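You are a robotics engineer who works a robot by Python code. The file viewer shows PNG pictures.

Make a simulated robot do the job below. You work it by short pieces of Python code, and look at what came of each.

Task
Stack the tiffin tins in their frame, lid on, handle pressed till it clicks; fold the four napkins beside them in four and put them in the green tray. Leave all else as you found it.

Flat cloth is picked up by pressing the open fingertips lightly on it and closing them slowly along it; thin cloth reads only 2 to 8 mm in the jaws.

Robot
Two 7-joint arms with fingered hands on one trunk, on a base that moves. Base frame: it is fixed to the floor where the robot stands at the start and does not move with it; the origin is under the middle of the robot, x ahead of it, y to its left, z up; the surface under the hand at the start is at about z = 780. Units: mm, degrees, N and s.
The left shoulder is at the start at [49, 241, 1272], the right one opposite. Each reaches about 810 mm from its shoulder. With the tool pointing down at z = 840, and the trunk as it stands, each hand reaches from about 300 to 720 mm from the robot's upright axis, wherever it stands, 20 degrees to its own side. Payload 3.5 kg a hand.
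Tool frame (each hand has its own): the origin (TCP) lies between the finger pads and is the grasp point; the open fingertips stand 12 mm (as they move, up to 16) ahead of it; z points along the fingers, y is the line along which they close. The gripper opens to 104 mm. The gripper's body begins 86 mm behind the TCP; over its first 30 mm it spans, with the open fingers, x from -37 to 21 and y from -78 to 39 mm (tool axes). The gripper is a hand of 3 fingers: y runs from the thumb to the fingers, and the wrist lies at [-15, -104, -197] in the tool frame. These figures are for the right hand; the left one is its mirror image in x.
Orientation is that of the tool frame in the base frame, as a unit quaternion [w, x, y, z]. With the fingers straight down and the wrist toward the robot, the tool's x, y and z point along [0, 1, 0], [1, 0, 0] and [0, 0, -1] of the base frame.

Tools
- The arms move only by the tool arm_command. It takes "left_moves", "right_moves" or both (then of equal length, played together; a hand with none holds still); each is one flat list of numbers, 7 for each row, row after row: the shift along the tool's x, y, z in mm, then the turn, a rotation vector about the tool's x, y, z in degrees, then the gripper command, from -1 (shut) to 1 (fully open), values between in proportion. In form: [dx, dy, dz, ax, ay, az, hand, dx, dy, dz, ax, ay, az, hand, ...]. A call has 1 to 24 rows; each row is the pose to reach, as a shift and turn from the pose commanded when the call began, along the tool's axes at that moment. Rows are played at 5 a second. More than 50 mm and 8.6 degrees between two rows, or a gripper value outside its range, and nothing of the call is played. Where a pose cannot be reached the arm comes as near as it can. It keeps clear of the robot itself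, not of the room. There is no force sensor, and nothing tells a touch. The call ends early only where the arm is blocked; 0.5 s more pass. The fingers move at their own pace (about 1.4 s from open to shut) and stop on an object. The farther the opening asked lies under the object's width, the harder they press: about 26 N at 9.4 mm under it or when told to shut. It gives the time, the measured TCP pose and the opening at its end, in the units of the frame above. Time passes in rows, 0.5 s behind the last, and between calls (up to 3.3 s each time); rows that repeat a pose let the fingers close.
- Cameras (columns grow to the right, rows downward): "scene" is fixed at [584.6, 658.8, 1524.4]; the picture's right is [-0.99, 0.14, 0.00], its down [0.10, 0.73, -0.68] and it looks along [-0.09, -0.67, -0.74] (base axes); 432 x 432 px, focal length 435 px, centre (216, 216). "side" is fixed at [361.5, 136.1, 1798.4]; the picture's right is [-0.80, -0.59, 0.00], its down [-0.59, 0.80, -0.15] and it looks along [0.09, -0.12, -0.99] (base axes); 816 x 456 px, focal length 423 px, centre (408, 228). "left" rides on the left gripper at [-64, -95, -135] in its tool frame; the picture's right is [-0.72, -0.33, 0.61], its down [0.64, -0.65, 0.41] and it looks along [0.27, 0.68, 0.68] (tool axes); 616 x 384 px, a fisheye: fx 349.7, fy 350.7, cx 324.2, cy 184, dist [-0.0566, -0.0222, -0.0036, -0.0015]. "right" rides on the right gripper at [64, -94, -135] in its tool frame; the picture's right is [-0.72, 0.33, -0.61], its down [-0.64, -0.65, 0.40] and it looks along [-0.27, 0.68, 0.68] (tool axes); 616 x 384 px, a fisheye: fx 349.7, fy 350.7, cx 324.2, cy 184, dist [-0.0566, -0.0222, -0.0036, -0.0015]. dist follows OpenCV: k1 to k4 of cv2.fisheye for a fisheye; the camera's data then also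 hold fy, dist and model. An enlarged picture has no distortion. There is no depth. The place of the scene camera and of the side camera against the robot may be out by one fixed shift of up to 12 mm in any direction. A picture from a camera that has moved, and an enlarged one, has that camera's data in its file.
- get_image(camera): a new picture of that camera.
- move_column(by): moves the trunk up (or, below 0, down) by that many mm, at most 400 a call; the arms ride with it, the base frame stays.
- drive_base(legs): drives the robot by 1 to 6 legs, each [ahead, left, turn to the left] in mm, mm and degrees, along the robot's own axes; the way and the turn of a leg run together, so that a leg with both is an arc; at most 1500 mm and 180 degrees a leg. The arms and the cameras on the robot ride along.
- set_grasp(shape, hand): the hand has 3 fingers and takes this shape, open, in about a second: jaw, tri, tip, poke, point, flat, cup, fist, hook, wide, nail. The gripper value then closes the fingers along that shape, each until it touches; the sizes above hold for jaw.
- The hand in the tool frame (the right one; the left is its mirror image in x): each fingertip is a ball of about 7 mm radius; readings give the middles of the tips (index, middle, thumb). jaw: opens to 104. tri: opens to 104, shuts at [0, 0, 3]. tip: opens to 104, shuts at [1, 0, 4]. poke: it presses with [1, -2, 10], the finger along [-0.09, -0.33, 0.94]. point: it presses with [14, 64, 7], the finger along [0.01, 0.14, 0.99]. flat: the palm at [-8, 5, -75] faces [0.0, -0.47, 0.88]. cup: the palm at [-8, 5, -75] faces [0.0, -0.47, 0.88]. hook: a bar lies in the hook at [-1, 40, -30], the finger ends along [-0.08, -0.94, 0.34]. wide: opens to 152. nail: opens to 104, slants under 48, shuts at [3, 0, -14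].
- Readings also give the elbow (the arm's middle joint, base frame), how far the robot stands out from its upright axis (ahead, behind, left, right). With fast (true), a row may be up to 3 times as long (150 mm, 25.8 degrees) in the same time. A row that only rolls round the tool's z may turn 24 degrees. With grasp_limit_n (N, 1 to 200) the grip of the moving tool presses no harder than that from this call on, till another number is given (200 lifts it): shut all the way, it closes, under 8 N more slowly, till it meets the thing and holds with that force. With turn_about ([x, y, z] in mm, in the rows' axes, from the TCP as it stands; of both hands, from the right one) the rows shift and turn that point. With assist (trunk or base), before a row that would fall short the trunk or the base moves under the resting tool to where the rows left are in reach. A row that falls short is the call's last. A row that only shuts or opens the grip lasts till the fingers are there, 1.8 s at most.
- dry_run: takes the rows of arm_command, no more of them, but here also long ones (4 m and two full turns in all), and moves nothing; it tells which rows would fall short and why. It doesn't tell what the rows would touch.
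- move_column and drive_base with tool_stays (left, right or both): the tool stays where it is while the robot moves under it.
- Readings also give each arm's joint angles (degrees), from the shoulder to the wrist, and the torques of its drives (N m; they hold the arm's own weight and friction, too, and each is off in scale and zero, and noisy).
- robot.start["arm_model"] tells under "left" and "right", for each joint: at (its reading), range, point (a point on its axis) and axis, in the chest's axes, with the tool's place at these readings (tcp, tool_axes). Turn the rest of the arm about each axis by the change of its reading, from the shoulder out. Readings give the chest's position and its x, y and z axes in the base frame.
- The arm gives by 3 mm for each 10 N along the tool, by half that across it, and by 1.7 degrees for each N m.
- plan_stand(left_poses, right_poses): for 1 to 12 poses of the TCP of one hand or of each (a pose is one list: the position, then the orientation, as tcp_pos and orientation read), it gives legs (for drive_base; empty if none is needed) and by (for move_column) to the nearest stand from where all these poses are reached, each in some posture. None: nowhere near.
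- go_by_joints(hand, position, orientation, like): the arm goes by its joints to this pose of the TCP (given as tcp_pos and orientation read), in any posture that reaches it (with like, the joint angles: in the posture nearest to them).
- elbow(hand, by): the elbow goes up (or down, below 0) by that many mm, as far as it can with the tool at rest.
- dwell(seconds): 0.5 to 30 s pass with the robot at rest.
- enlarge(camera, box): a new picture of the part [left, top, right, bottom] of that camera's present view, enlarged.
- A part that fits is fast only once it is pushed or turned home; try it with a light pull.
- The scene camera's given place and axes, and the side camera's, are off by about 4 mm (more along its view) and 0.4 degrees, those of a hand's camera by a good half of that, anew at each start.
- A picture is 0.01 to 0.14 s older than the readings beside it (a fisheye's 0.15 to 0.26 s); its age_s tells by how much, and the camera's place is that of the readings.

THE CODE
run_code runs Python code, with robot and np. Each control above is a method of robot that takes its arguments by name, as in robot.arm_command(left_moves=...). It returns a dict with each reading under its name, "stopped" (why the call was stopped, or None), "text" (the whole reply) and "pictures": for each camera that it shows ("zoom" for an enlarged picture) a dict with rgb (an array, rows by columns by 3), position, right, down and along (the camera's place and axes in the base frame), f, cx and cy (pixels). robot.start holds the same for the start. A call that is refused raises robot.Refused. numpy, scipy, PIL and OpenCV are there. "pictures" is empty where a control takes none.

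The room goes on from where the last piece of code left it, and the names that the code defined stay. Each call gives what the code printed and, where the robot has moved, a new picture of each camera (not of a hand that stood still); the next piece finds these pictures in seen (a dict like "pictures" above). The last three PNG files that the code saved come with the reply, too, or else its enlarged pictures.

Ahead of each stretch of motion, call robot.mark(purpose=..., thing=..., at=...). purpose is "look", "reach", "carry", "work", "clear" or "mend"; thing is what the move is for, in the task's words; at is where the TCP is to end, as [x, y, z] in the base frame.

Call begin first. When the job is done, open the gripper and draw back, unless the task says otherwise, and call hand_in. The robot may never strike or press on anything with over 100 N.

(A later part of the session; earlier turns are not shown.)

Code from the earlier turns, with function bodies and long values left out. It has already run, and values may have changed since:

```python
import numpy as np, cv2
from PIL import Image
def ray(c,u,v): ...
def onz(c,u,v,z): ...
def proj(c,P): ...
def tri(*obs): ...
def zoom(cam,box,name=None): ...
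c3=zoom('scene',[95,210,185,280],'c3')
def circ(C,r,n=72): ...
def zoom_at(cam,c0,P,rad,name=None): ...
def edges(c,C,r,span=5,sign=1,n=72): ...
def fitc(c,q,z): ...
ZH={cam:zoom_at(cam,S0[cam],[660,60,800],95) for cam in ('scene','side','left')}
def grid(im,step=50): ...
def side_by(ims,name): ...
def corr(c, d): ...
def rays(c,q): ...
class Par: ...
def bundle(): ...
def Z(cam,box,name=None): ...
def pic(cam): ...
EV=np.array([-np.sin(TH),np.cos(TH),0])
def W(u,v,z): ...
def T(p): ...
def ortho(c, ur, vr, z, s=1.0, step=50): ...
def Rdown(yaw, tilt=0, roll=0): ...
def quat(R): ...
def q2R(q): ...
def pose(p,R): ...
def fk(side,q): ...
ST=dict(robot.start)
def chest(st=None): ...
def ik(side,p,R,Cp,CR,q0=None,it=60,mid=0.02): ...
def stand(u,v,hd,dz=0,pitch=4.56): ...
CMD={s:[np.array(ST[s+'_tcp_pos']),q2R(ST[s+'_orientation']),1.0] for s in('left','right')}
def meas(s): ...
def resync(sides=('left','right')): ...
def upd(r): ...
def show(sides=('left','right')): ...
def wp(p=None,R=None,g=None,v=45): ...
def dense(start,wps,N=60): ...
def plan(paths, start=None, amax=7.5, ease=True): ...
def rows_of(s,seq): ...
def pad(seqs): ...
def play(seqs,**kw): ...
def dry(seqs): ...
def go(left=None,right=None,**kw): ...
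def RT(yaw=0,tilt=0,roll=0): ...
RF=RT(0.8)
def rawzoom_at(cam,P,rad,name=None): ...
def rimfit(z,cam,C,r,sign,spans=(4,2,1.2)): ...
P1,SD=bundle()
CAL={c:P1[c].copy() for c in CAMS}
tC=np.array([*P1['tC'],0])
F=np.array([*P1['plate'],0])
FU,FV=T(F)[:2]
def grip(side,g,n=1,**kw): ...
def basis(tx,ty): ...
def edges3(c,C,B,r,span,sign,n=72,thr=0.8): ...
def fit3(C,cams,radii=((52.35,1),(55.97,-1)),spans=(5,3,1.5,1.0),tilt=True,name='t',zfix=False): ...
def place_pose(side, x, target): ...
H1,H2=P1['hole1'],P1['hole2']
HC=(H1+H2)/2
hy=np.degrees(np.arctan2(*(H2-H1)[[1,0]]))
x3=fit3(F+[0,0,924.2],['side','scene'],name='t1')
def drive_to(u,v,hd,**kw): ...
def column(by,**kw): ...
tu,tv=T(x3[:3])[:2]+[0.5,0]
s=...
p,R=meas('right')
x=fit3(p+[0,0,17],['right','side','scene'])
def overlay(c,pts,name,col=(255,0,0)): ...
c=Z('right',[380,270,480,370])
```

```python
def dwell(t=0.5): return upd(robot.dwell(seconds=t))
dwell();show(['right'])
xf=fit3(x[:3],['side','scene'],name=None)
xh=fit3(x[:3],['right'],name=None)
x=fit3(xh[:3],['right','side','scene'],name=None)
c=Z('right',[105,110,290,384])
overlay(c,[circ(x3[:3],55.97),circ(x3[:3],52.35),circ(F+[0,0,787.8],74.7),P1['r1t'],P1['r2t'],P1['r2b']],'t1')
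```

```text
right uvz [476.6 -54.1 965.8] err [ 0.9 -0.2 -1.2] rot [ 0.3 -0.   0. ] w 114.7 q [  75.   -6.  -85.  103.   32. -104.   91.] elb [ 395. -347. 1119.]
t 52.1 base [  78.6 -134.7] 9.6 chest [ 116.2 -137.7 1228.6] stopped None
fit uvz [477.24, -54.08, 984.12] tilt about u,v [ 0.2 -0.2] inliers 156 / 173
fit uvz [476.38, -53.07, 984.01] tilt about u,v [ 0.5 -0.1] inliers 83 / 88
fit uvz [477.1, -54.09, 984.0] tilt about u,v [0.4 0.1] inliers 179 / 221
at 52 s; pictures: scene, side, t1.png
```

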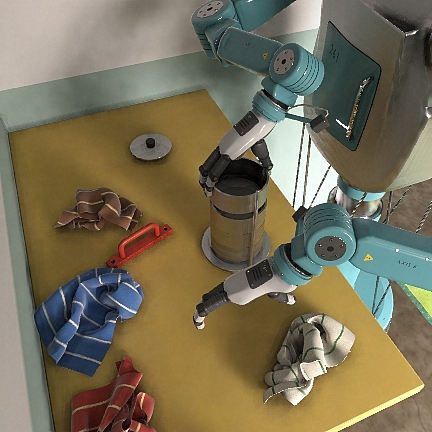

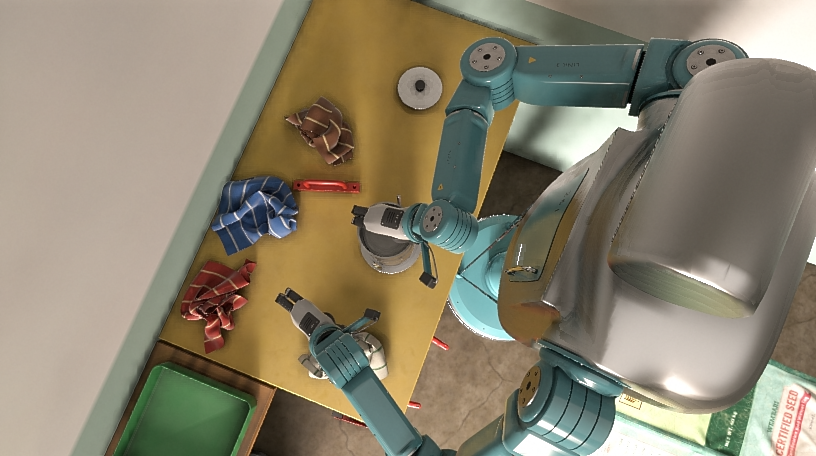

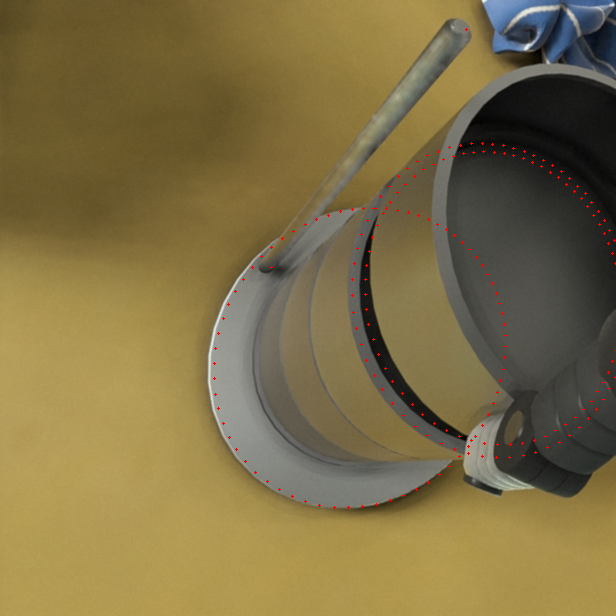

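```python
p1=CMD['right'][0]+W(475.0-477.2,-53.7+54.1,967.3-984.1)
robot.mark(purpose='carry',thing='last tiffin tin',at=list(p1))
go(right=[wp(p1+[0,0,11],v=6),wp(p1,v=6)]);show(['right'])
xf=fit3(x3[:3]+[0,0,43.3],['side','scene'])
```

```text
right uvz [474.1 -53.5 949. ] err [ 0.6  0.1 -1.2] rot [ 0.3 -0.   0. ] w 114.1 q [  76.   -5.  -89.  102.   34. -101.   94.] elb [ 396. -349. 1123.]
t 53.2 base [  78.6 -134.7] 9.6 chest [ 116.1 -137.6 1228.7] stopped None
fit uvz [474.72, -53.42, 967.26] tilt about u,v [-0.1 -0.1] inliers 150 / 179
at 53 s; pictures: scene, right, side, t.png
```

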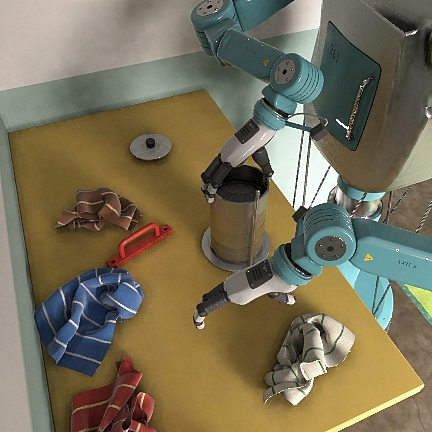

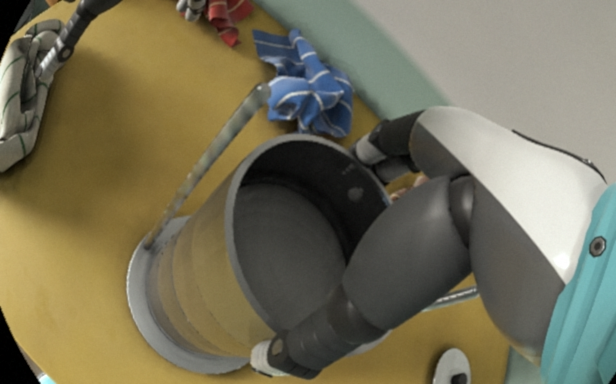

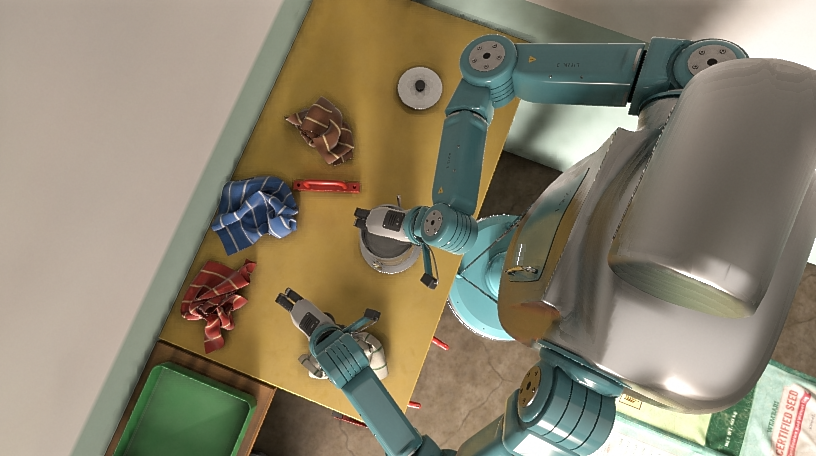

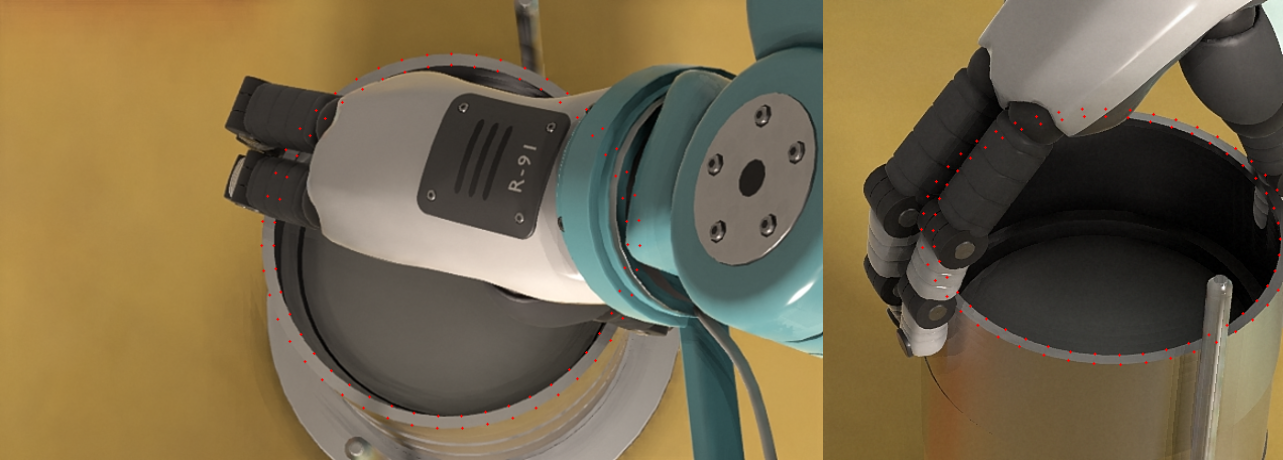

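```python
robot.mark(purpose='clear',thing='last tiffin tin',at=list(W(580,-290,900)))
grip('right',0.9)
s=plan({'right':[wp(W(474,-53.5,982),RF,v=22),wp(W(565,-58,988)),wp(W(592,-125,975)),wp(W(580,-290,900),RT(-6))]})
r=dry(s)
if 'every row' in r['text']:
    play(s);show(['right']);print(ST['stands out'])
    x4=fit3(F+[0,0,967.3],['side','scene'],name='t1')
```

```text
11 rows: every row is in reach
right fingertips at the last pose, as now bent (base frame): [[714.0, -109.0, 911.0], [716.0, -126.0, 909.0], [557.0, -140.0, 910.0]]
right uvz [ 580.5 -290.2  899. ] err [ 0.5 -0.2 -1. ] rot [-0.3 -0.2  0.2] w 144.7 q [ 77.  33. -91. 106.  34. -76.  82.] elb [ 352. -542. 1136.]
t 57.4 base [  78.6 -134.7] 9.6 chest [ 116.1 -137.6 1228.8] stopped None
[610.0, 240.0, 540.0, 440.0]
fit uvz [474.55, -53.67, 967.29] tilt about u,v [-0. -0.] inliers 257 / 260
at 57 s; pictures: scene, right, side, t1.png
```

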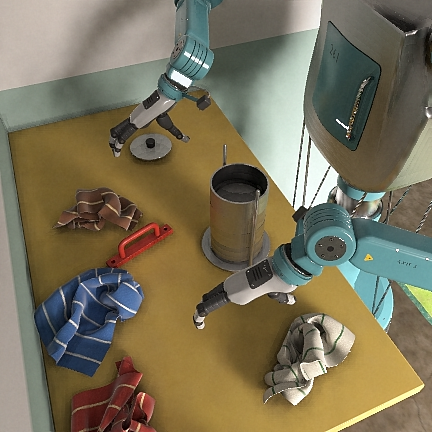

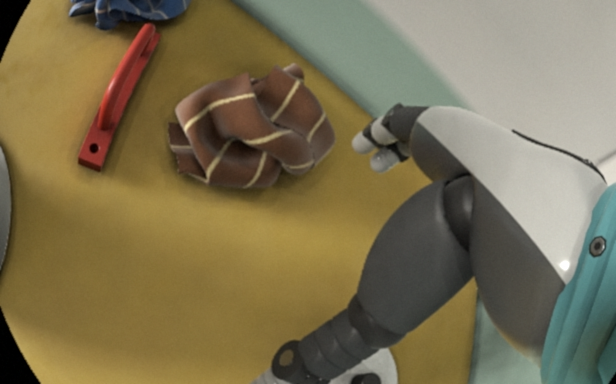

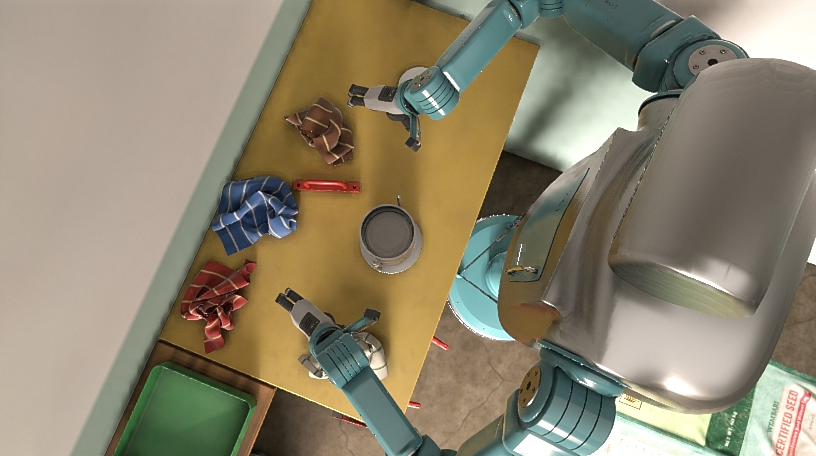

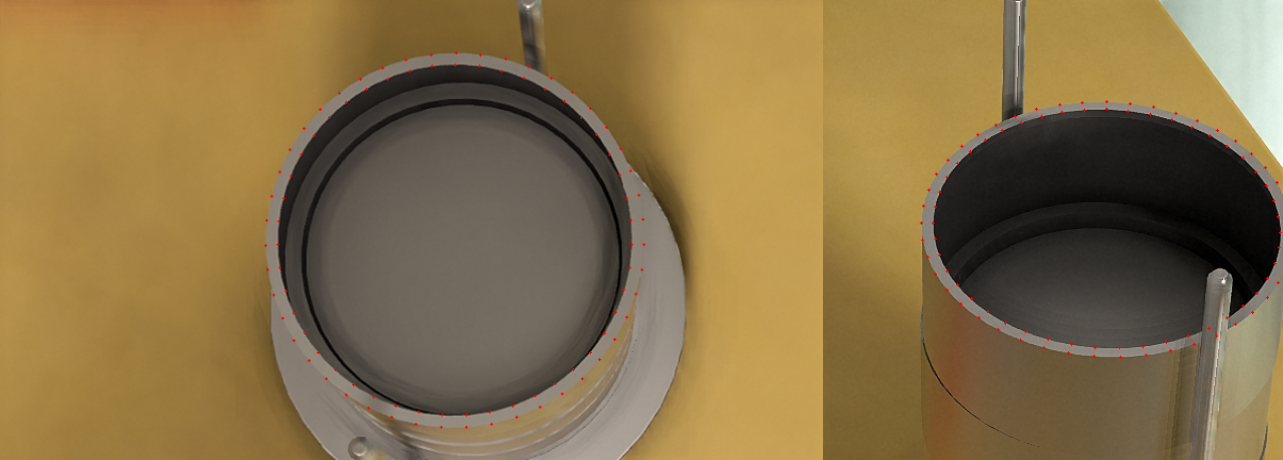

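```python
robot.mark(purpose='reach',thing='tiffin lid',at=[*P1['lid'],830])
def elbow(side,by):
    r=upd(robot.elbow(hand=side,by=by))
    if r['stopped']: print(r['text'][:300])
def shape(side,sh):
    upd(robot.set_grasp(shape=sh,hand=side));CMD[side][2]=1.0
elbow('right',-170);shape('right','tri');show(['right'])
LID=np.array([*P1['lid'],0])
s=plan({'right':[wp(W(555,-410,850),g=0.2),wp(LID+W(-0.8,0.5,828),RT(-8),g=-0.1,v=25)]})
r=dry(s)
if 'every row' in r['text']:
    play(s);show(['right']);print(ST['right_fingertips'],ST['stands out'])
    xl=fit3(LID+[0,0,791.8],['right'],radii=((55.8,-1),),zfix=True,tilt=False);print(T(LID))
```

```text
right uvz [ 580.7 -289.8  898.9] err [ 0.7  0.2 -1.1] rot [-0.2 -0.1  0. ] w 101.7 q [ 34.  11. -34. 106.   3. -93.  35.] elb [ 268. -433.  971.]
t 60.2 base [  78.6 -134.7] 9.6 chest [ 116.2 -137.7 1228.6] stopped None
6 rows: every row is in reach
right fingertips at the last pose, as now bent (base frame): [[702.0, -265.0, 824.0], [705.0, -283.0, 823.0], [584.0, -289.0, 826.0]]
right uvz [ 548.5 -440.8  827. ] err [ 0.8  0.  -1. ] rot [-0.1 -0.1  0.2] w 47.5 q [ 18.  29. -19. 107.  15. -74.  28.] elb [ 181. -523.  968.]
t 62.5 base [  78.6 -134.7] 9.6 chest [ 116.2 -137.7 1228.6] stopped None
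[[9.0, 29.6, 4.2], [-9.3, 29.5, 3.3], [-0.1, -31.5, 3.3]] [560.0, 240.0, 540.0, 450.0]
fit uvz [548.99, -441.04, 791.8] tilt about u,v [-0. -0.] inliers 57 / 57
[ 548.5 -441.4    0. ]
at 63 s; pictures: scene, right, side, t.png
```

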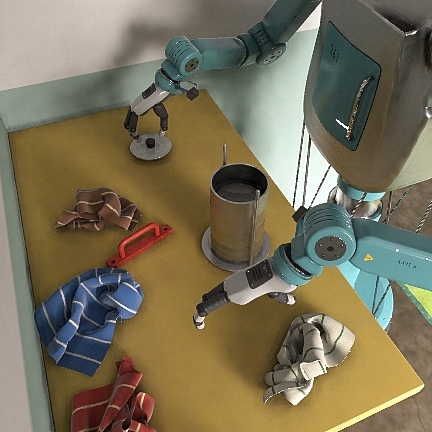

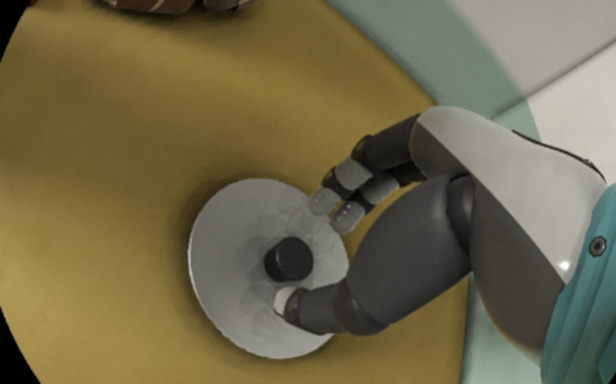

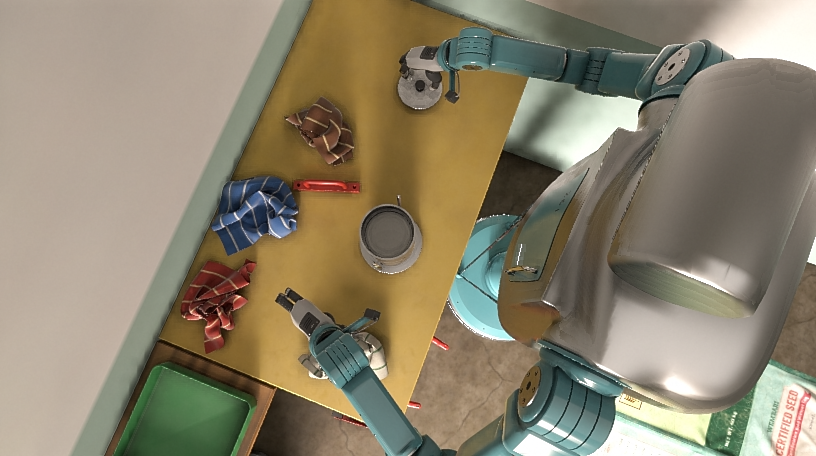

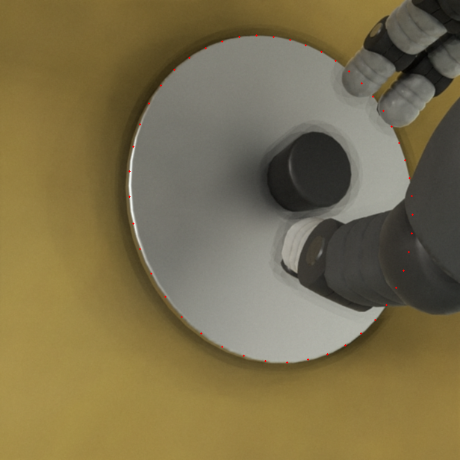

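```python
hx=(H2-H1)/np.linalg.norm(H2-H1);hx[2]=0;hn=np.array([-hx[1],hx[0],0])
cs=[corr(c3,CAL['scene']),corr(ZH['side'],CAL['side']),corr(ZH['left'],CAL['left'])]
def plane_pt(c,u,v):
    o,d=ray(c,u,v);t=(HC-o)@hn/(d@hn);p=o+d*t-HC;return np.array([p@hx,p[2]+HC[2]])
print('left top edge',plane_pt(cs[2],200,176),'bottom edge',plane_pt(cs[2],200,218),'centre',plane_pt(cs[2],200,197))
print('scene centre',plane_pt(cs[0],205,160),plane_pt(cs[0],200,151),plane_pt(cs[0],210,170))
print('feet',plane_pt(cs[2],380,280),plane_pt(cs[2],133,276))
RH=Rdown(hy-90)
sL=plan({'left':[wp(W(650,20,890),RT(-45),g=0.3),wp([*HC[:2],862],RH,g=-0.1)]},start={'left':[CMD['left'][0],CMD['left'][1],1.0]})
sL2=plan({'left':[wp([*HC[:2],822],v=20),wp([*HC[:2],880]),wp(W(640,60,930),RT(-30))]},start={'left':sL['left'][-1]})
dry({'left':sL['left']+sL2['left']})
q=ST['left_joint angles']
for p,R,g in sL['left']+sL2['left']:
    q,e,mg,pts=ik('left',p,R,*chest(),q0=q)
    rod=np.array([P1['r2t'],P1['r2t']-[0,0,60]]);a,b=pts[3],pts[5]
    dmin=min(np.linalg.norm(a+(b-a)*t-r) for t in np.linspace(0,1,30) for r in rod)
    print(T(p).round(),round(e,1),round(mg),T(pts[3]).round(),T(pts[5]).round(),round(dmin),T(p+R@[-64,-95,-135]).round())
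```

```text
left top edge [-10.3 841.5] bottom edge [  1.8 821.9] centre [ -4.4 831.9]
scene centre [  0.3 832.9] [  1.8 840.1] [ -1.1 825. ]
feet [-43.4 791.1] [ 47.9 790.8]
20 rows: every row is in reach
left fingertips at the last pose, as now bent (base frame): [[677.0, 201.0, 941.0], [681.0, 217.0, 940.0], [525.0, 247.0, 941.0]]
[570. 139. 875.] 0.0 28 [ 232.  316. 1027.] [ 472.  180. 1072.] 177 [ 462.  101. 1010.]
[593. 117. 882.] 0.0 34 [ 260.  301. 1024.] [ 500.  168. 1079.] 171 [ 481.   91. 1017.]
[613.  92. 886.] 0.0 39 [ 287.  284. 1023.] [ 528.  154. 1083.] 167 [ 500.   80. 1021.]
[631.  66. 889.] 0.0 45 [ 312.  265. 1024.] [ 553.  137. 1086.] 163 [ 517.   67. 1024.]
[645.  37. 890.] 0.0 45 [ 334.  244. 1026.] [ 576.  117. 1087.] 154 [ 531.   51. 1025.]
[653.   6. 890.] 0.0 44 [ 353.  222. 1029.] [ 594.   94. 1087.] 141 [ 542.   34. 1025.]
[660. -27. 886.] 0.0 44 [ 370.  197. 1033.] [ 612.   67. 1083.] 125 [ 553.   13. 1021.]
[666. -64. 878.] 0.0 43 [ 386.  167. 1038.] [ 630.   35. 1076.] 104 [ 565.  -11. 1013.]
[ 670. -103.  868.] 0.0 37 [ 400.  133. 1046.] [ 645.   -1. 1065.] 83 [ 575.  -39. 1003.]
[ 670. -123.  862.] 0.0 34 [ 405.  115. 1051.] [ 651.  -19. 1059.] 72 [579. -54. 997.]
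[ 670. -123.  850.] 0.0 33 [ 404.  112. 1049.] [ 651.  -19. 1048.] 67 [579. -54. 985.]
[ 670. -123.  831.] 0.0 32 [ 401.  107. 1046.] [ 651.  -19. 1028.] 58 [579. -54. 966.]
[ 670. -123.  847.] 0.0 33 [ 403.  111. 1048.] [ 651.  -19. 1044.] 66 [579. -54. 982.]
[ 669. -120.  891.] 0.0 35 [ 408.  124. 1057.] [ 649.  -16. 1088.] 87 [ 577.  -51. 1026.]
[664. -88. 912.] 0.0 41 [ 398.  156. 1049.] [ 631.   13. 1109.] 106 [ 564.  -32. 1047.]
[659. -55. 920.] 0.0 40 [ 384.  183. 1042.] [ 613.   40. 1118.] 123 [ 553.  -12. 1055.]
[653. -22. 926.] 0.0 39 [ 369.  207. 1037.] [ 595.   66. 1123.] 138 [ 543.    7. 1061.]
[648.  11. 929.] 0.0 38 [ 353.  228. 1033.] [ 579.   91. 1126.] 153 [ 534.   25. 1064.]
[643.  44. 930.] 0.0 38 [ 337.  247. 1031.] [ 564.  114. 1127.] 167 [ 528.   43. 1065.]
[640.  60. 930.] 0.0 38 [ 329.  256. 1031.] [ 557.  125. 1127.] 174 [ 526.   52. 1065.]
at 63 s; pictures: scene, side
```

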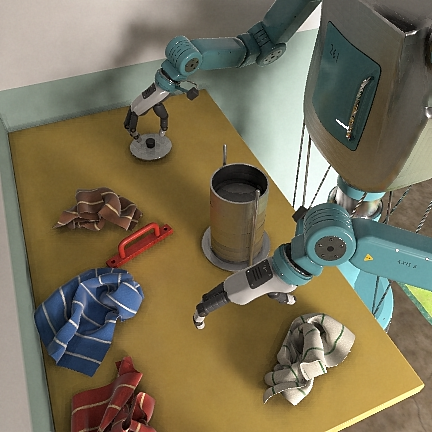

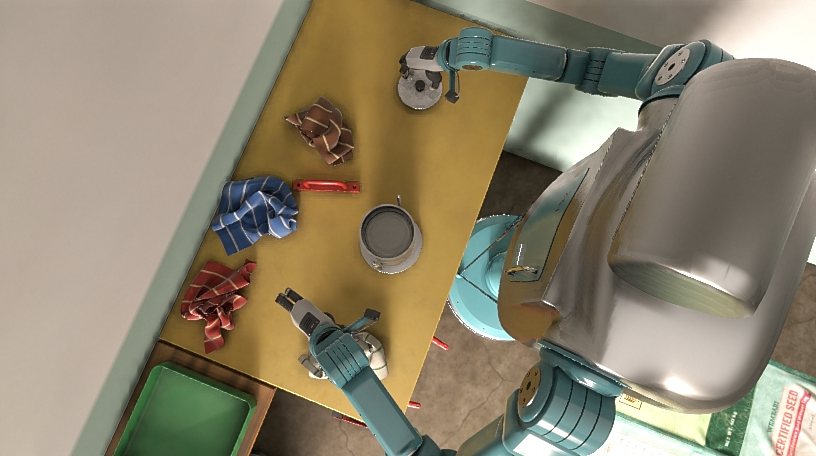

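```python
def predict(side,seq,q=None,verbose=True,every=1):
    q=np.array(ST[side+'_joint angles'] if q is None else q);out=[]
    for i,(p,R,g) in enumerate(seq):
        q,e,mg,pts=ik(side,p,R,*chest(),q0=q)
        obs=np.array([F+[0,0,z] for z in(800,850,900,950,990)])
        seg=[pts[3]+(pts[5]-pts[3])*t for t in np.linspace(0,1,20)]+[pts[5]+(p-pts[5])*t for t in np.linspace(0,1,10)]
        rods=np.array([[*P1[k][:2],z] for k in('r1t','r2t') for z in(800,850,900,950,1007)]+[F+[0,0,1040]+d for d in(45*EV,0*EV,-45*EV)])
        seg=np.array(seg)
        d=min((np.linalg.norm(seg[:,None]-obs[None],axis=2)-56).min(),np.linalg.norm(seg[:,None]-rods[None],axis=2).min())
        out.append((q,e,mg,pts,d))
        if verbose and (i%every==0 or i==len(seq)-1): print(side[0],i,T(p).round(),'e',round(e,1),'mg',round(mg),'elb',T(pts[3]).round(),'wr',T(pts[5]).round(),'frame',round(d),q.round())
    return out
robot.mark(purpose='reach',thing='tiffin handle',at=[*HC[:2],870])
elbow('left',80);shape('left','tri')
sL=plan({'left':[wp(W(650,20,895),RT(-45),g=0.3),wp([*HC[:2],866],RH,g=-0.2)]})
o=predict('left',sL['left'],every=3)
sR=plan({'right':[wp(CMD['right'][0]+W(0.8,0,-22),v=12)]});sR['right'].append((*sR['right'][-1][:2],-1.0))
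r=dry({**sL,**sR})
```

```text
l 0 [570. 139. 876.] e 0.0 mg 29 elb [ 256.  356. 1098.] wr [ 472.  180. 1073.] frame 152 [ 27.  64. -38. 115.  41. -57.  37.]
l 3 [631.  66. 893.] e 0.0 mg 45 elb [ 326.  300. 1074.] wr [ 553.  137. 1090.] frame 137 [ 45.  49. -45.  99.  55. -60.   7.]
l 6 [661. -27. 891.] e 0.0 mg 53 elb [ 383.  225. 1068.] wr [ 613.   67. 1088.] frame 121 [ 55.  33. -50.  82.  65. -62. -17.]
l 9 [ 670. -123.  866.] e 0.0 mg 39 elb [ 417.  134. 1074.] wr [ 651.  -19. 1063.] frame 91 [ 62.  16. -55.  59.  72. -61. -39.]
10 rows: every row is in reach
left fingertips at the last pose, as now bent (base frame): [[704.0, 4.0, 862.0], [719.0, 14.0, 861.0], [646.0, 107.0, 865.0]]
right fingertips at the last pose, as now bent (base frame): [[674.0, -269.0, 801.0], [676.0, -286.0, 802.0], [614.0, -285.0, 802.0]]
at 66 s; pictures: scene, left, side
```

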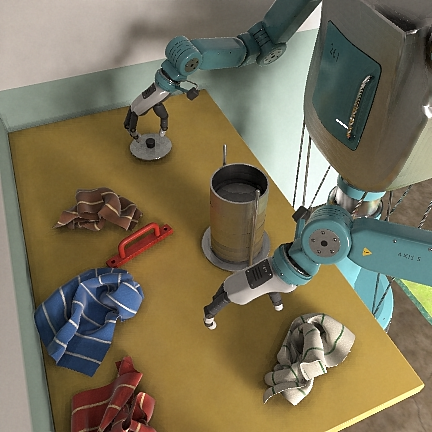

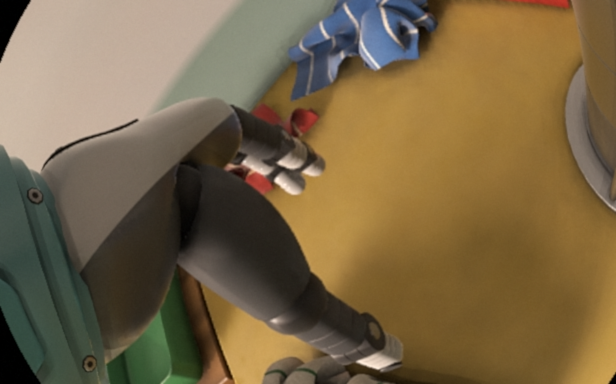

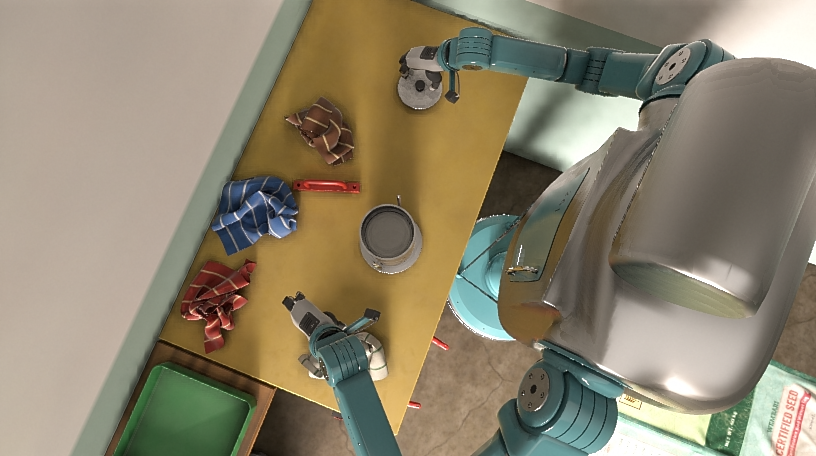

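```python
play({**sL,**sR},grasp_limit_n=15);dwell();show();print(ST['right_fingertips'],ST['left_fingertips'])
c=Z('left',[200,100,480,384])
overlay(c,[H1,H2,P1['k1'],P1['k2'],P1['k3'],P1['k4'],[HC+hx*t+[0,0,38.4] for t in(-30,-20,-10,0,10,20,30)]],'t1',(0,255,255))
xl=fit3(LID+[0,0,791.8],['right','side','scene'],radii=((55.8,-1),))
```

```text
left uvz [ 670.9 -121.2  865.3] err [ 0.9  1.7 -0.7] rot [ 0.1  0.  -0. ] w 42.2 q [ 62.  15. -54.  59.  71. -62. -39.] elb [ 416.  133. 1073.]
right uvz [ 548.7 -440.   804.9] err [ 0.2  0.9 -1.1] rot [-0.1 -0.1  0.2] w 18.6 q [ 17.  28. -20. 104.  13. -70.  28.] elb [ 177. -517.  966.]
t 71.5 base [  78.6 -134.7] 9.6 chest [ 115.9 -137.7 1229.7] stopped None
[[9.2, 13.5, 4.5], [-9.2, 15.1, 3.3], [0.4, -17.3, 2.0]] [[-7.7, 28.4, 4.4], [9.2, 28.1, 4.2], [-0.1, -29.2, 2.2]]
fit uvz [547.54, -441.25, 792.43] tilt about u,v [-0.   0.5] inliers 135 / 137
at 72 s; pictures: scene, right, left, side, t1.png, t.png
```

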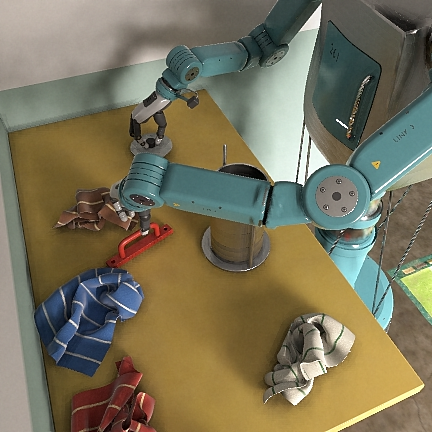

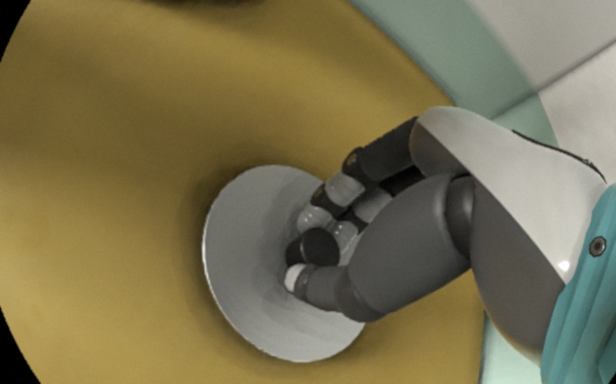

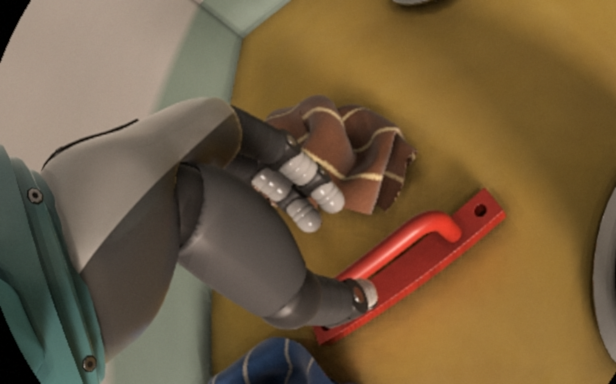

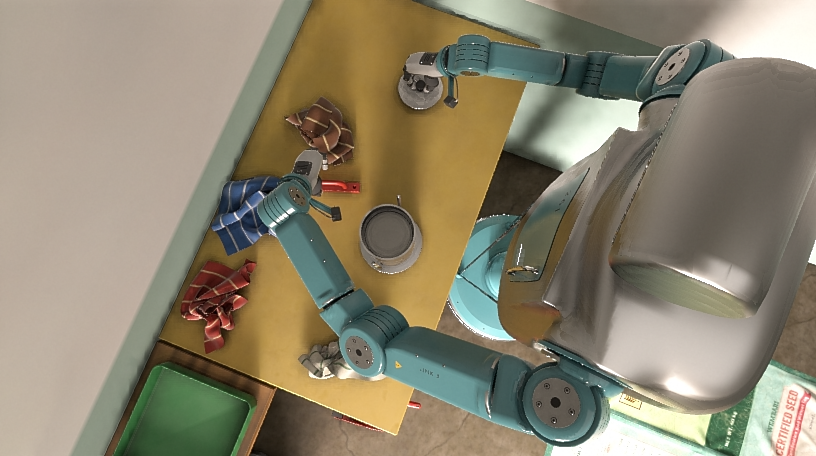

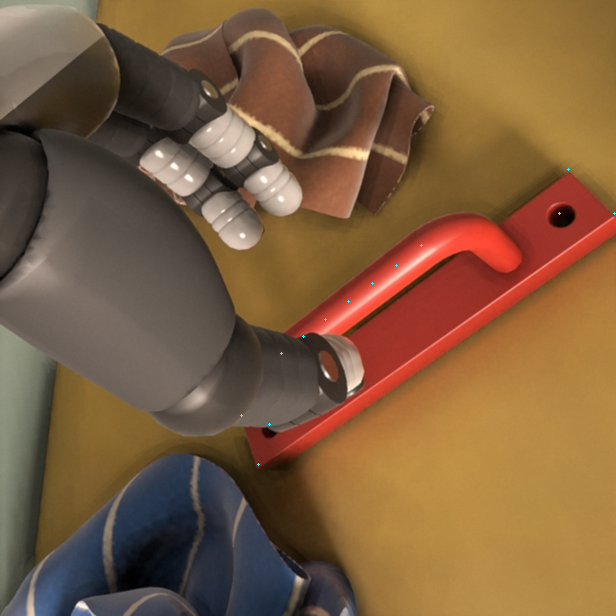

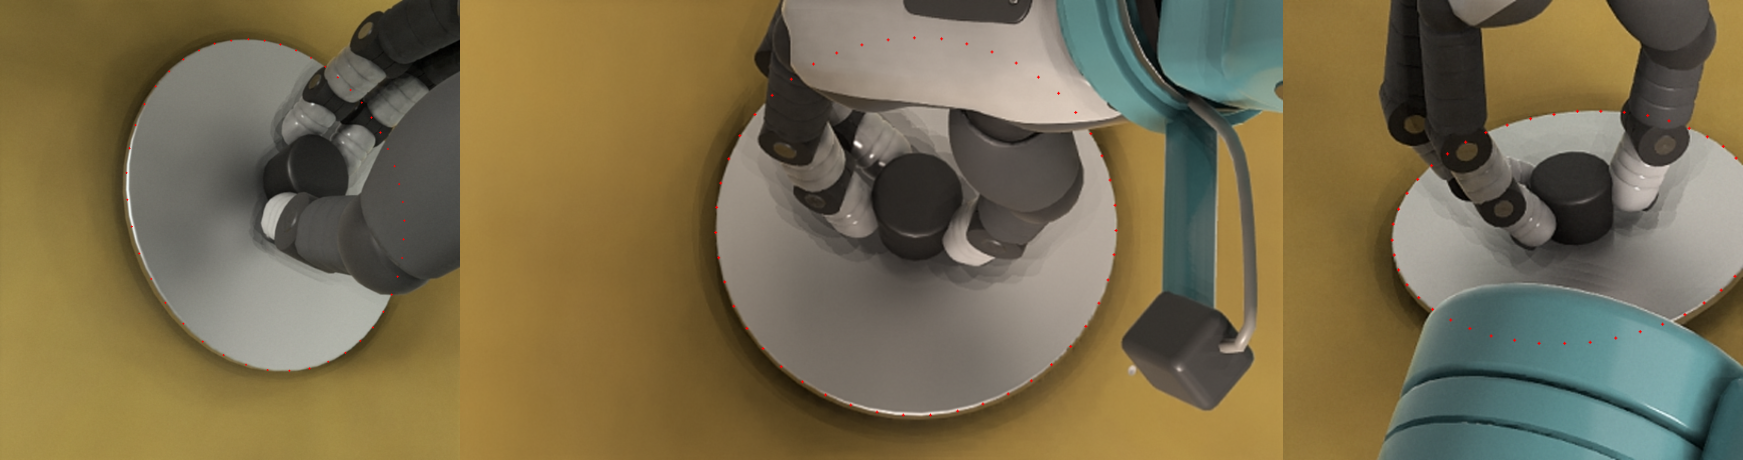

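```python
robot.mark(purpose='reach',thing='tiffin handle',at=[*HC[:2],833])
sL=plan({'left':[wp(np.array([*HC[:2],833.5])+W(-0.8,-1.0,0),v=16)]});sL['left']+=[(*sL['left'][-1][:2],-1.0)]*2
play(sL,grasp_limit_n=22);dwell();show(['left']);print(ST['left_fingertips'])
c=Z('left',[200,100,480,384])
overlay(c,[H1,H2,P1['k1'],P1['k2'],P1['k3'],P1['k4'],[HC+hx*t+[0,0,38.4] for t in(-30,-20,-10,0,10,20,30)]],'t1',(0,255,255))
c=Z('scene',[95,200,185,280],'t2')
```

```text
left uvz [ 670.  -122.6  832.4] err [ 0.8  1.3 -1.1] rot [ 0.1  0.  -0. ] w 8.5 q [ 60.  13. -54.  53.  71. -58. -44.] elb [ 411.  122. 1063.]
t 75.4 base [  78.6 -134.7] 9.6 chest [ 115.9 -137.7 1229.7] stopped None
[[-8.6, 10.7, 3.8], [8.7, 10.7, 2.8], [-0.2, -10.2, 1.7]]
at 75 s; pictures: scene, left, side, t1.png, t2.png
```

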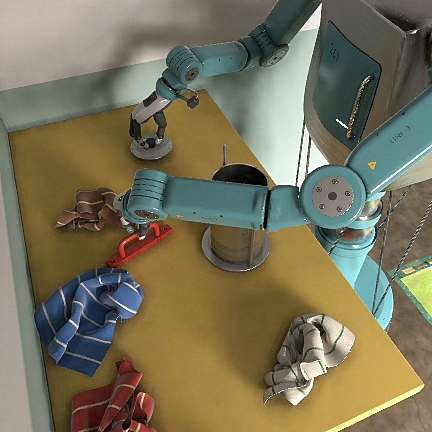

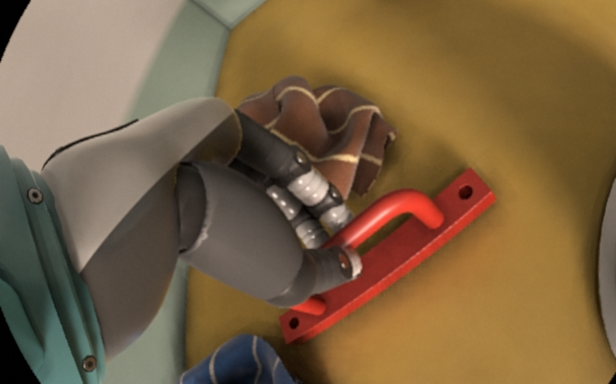

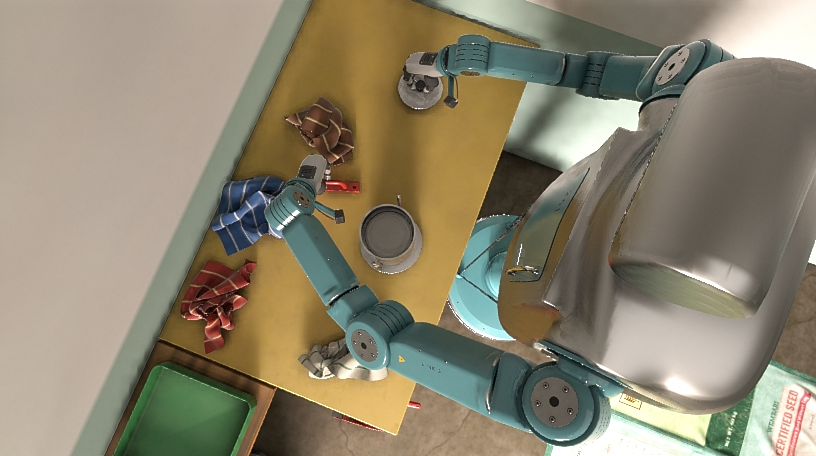

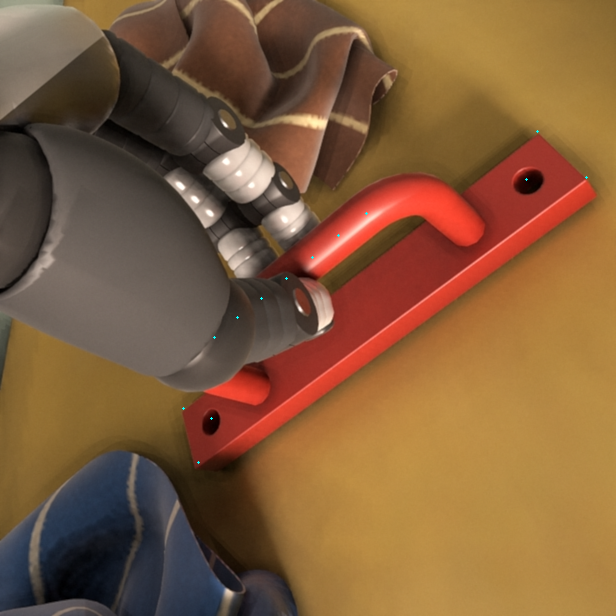

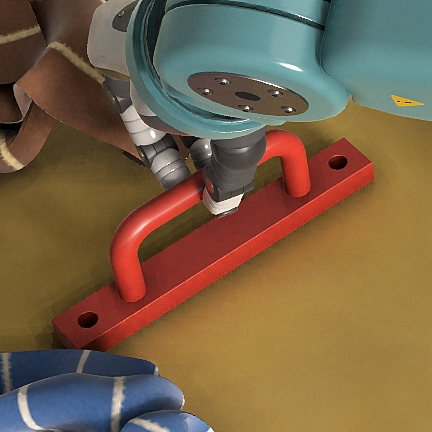

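```python
robot.mark(purpose='carry',thing='tiffin lid and handle',at=list(F+[0,0,1000]))
column(140);show()
p,R=meas('right');xl=fit3(p+[0,0,-13],['right','side','scene'],radii=((55.8,-1),));offl=R.T@(xl[:3]-p);print(offl)
tu,tv=T(x4[:3]-RF@offl)[:2]
sL=plan({'left':[wp(W(650,0,1000),RT(-50)),wp(W(560,190,1020),RT(-10))]})
sR=plan({'right':[wp(W(565,-330,990)),wp(W(568,-130,1010),RF),wp(W(545,tv,1008),v=35),wp(W(tu,tv,998),v=22)]})
predict('left',sL['left'],every=3);predict('right',sR['right'],every=3);r=dry({**sL,**sR})
```

```text
left uvz [ 670.  -122.6  971.9] err [0. 0. 0.] rot [0. 0. 0.] w 8.5 q [ 57.   2. -33.  37.  58. -64. -57.] elb [ 390.   74. 1213.]
right uvz [ 549.2 -439.6  944.1] err [0. 0. 0.] rot [0. 0. 0.] w 18.6 q [ 16.  22. -16.  97.  12. -69.  21.] elb [ 171. -489. 1099.]
t 77.7 base [  78.6 -134.7] 9.6 chest [  89.6 -135.2 1368.2] stopped None
fit uvz [547.68, -440.84, 931.61] tilt about u,v [-0.1  0.6] inliers 101 / 108
[-1.4 -1.3 12.5]
l 0 [668. -99. 978.] e 0.0 mg 30 elb [ 381.  101. 1195.] wr [ 642.    3. 1176.] frame 135 [ 52.   7. -33.  47.  56. -66. -50.]
l 3 [ 646.   14. 1002.] e 0.0 mg 45 elb [ 327.  195. 1155.] wr [ 587.  101. 1199.] frame 128 [ 38.  24. -25.  79.  49. -70. -25.]
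l 6 [ 606.  115. 1015.] e 0.0 mg 43 elb [ 261.  257. 1142.] wr [ 520.  175. 1212.] frame 158 [ 23.  35. -13.  98.  43. -72.  -6.]
l 9 [ 560.  190. 1020.] e 0.0 mg 34 elb [ 199.  289. 1138.] wr [ 460.  223. 1217.] frame 196 [  7.  39.   1. 110.  37. -74.   8.]
r 0 [ 554. -417.  956.] e 0.0 mg 42 elb [ 181. -478. 1098.] wr [ 448. -417. 1154.] frame 300 [ 17.  19. -18.  99.   9. -73.  23.]
r 3 [ 566. -294.  996.] e 0.0 mg 29 elb [ 222. -406. 1098.] wr [ 461. -295. 1193.] frame 188 [ 24.   6. -28.  99.  -3. -84.  30.]
r 6 [ 568. -163. 1009.] e 0.0 mg 15 elb [ 249. -334. 1115.] wr [ 464. -179. 1206.] frame 88 [ 30.  -8. -38.  89.  -9. -84.  33.]
r 9 [ 551.  -57. 1009.] e 0.0 mg 12 elb [ 306. -312. 1168.] wr [ 447.  -73. 1206.] frame 20 [ 46. -11. -65.  74.   4. -84.  60.]
r 12 [ 486.  -52. 1000.] e 0.0 mg 16 elb [ 293. -330. 1150.] wr [ 382.  -69. 1197.] frame -41 [ 43.  -7. -73.  87.   3. -92.  69.]
r 13 [476. -52. 998.] e 0.0 mg 16 elb [ 289. -332. 1146.] wr [ 372.  -69. 1195.] frame -48 [ 42.  -7. -74.  89.   2. -93.  70.]
14 rows: every row is in reach
left fingertips at the last pose, as now bent (base frame): [[502.0, 322.0, 1017.0], [500.0, 339.0, 1018.0], [480.0, 329.0, 1019.0]]
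right fingertips at the last pose, as now bent (base frame): [[485.0, 86.0, 996.0], [491.0, 69.0, 997.0], [458.0, 69.0, 998.0]]
at 78 s; pictures: scene, right, left, side, t.png
```

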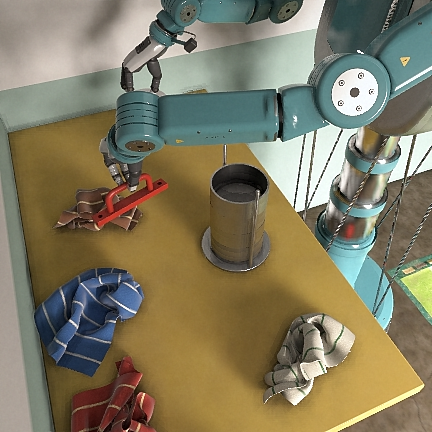

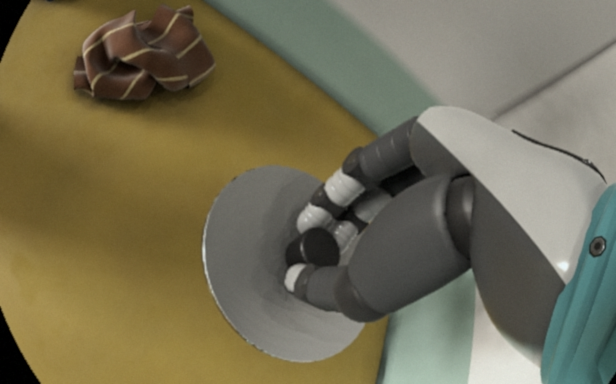

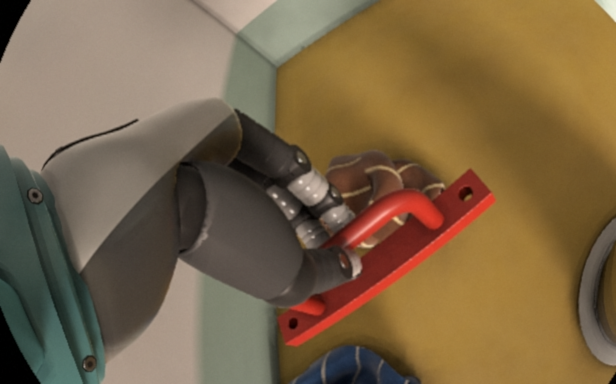

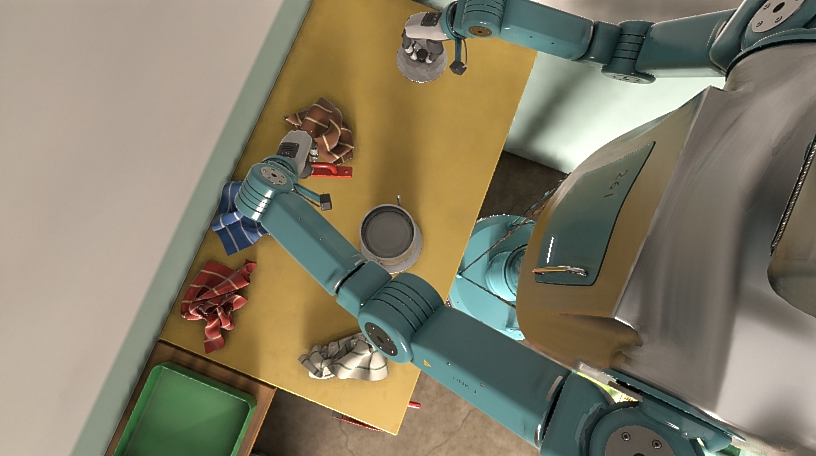

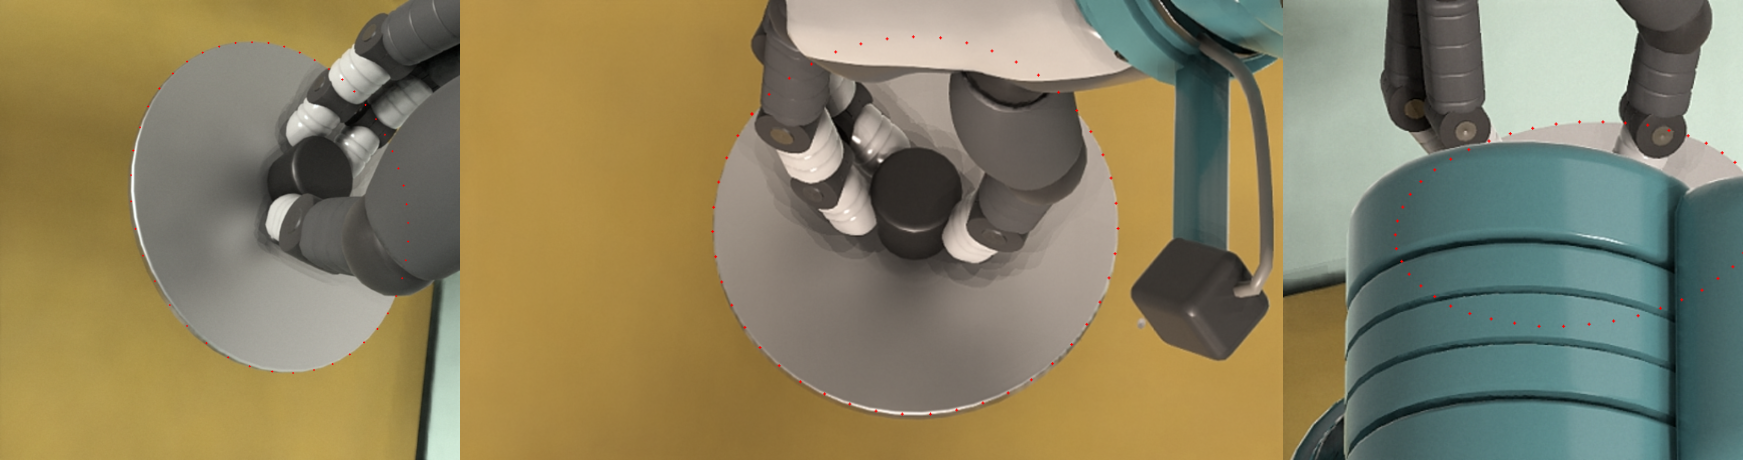

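```python
robot.mark(purpose='carry',thing='tiffin lid',at=list(W(tu,tv,998)))
play({**sL,**sR});dwell();show()
p,R=meas('right');xl=fit3(p+R@offl,['side','scene'],radii=((55.8,-1),),spans=(3,1.5,1));print(T(x4[:3]))
xh=fit3(p+R@offl,['right'],radii=((55.8,-1),),spans=(3,1.5,1),name=None)
c=Z('right',[170,130,380,384]);overlay(c,[circ(x4[:3],55.97),P1['r1t'],P1['r2t']],'t1')
```

```text
left uvz [ 559.1  189.7 1020.8] err [-0.9 -0.3  0.8] rot [-0.1  0.1 -0.3] w 8.5 q [  7.  43.  -2. 110.  39. -72.  11.] elb [ 199.  302. 1151.]
right uvz [477.4 -52.8 999.8] err [ 1.5 -0.6  1.8] rot [ 0.3 -0.  -0.4] w 18.2 q [ 52.  -5. -84.  89.  13. -92.  80.] elb [ 321. -344. 1179.]
t 81.4 base [  78.6 -134.7] 9.6 chest [  89.1 -135.1 1368.5] stopped None
fit uvz [476.7, -54.95, 986.99] tilt about u,v [-1.   1.2] inliers 86 / 90
[474.6 -53.7 967.3]
fit uvz [475.71, -53.81, 987.34] tilt about u,v [-0.3  0.9] inliers 46 / 51
at 81 s; pictures: scene, right, left, side, t.png, t1.png
```

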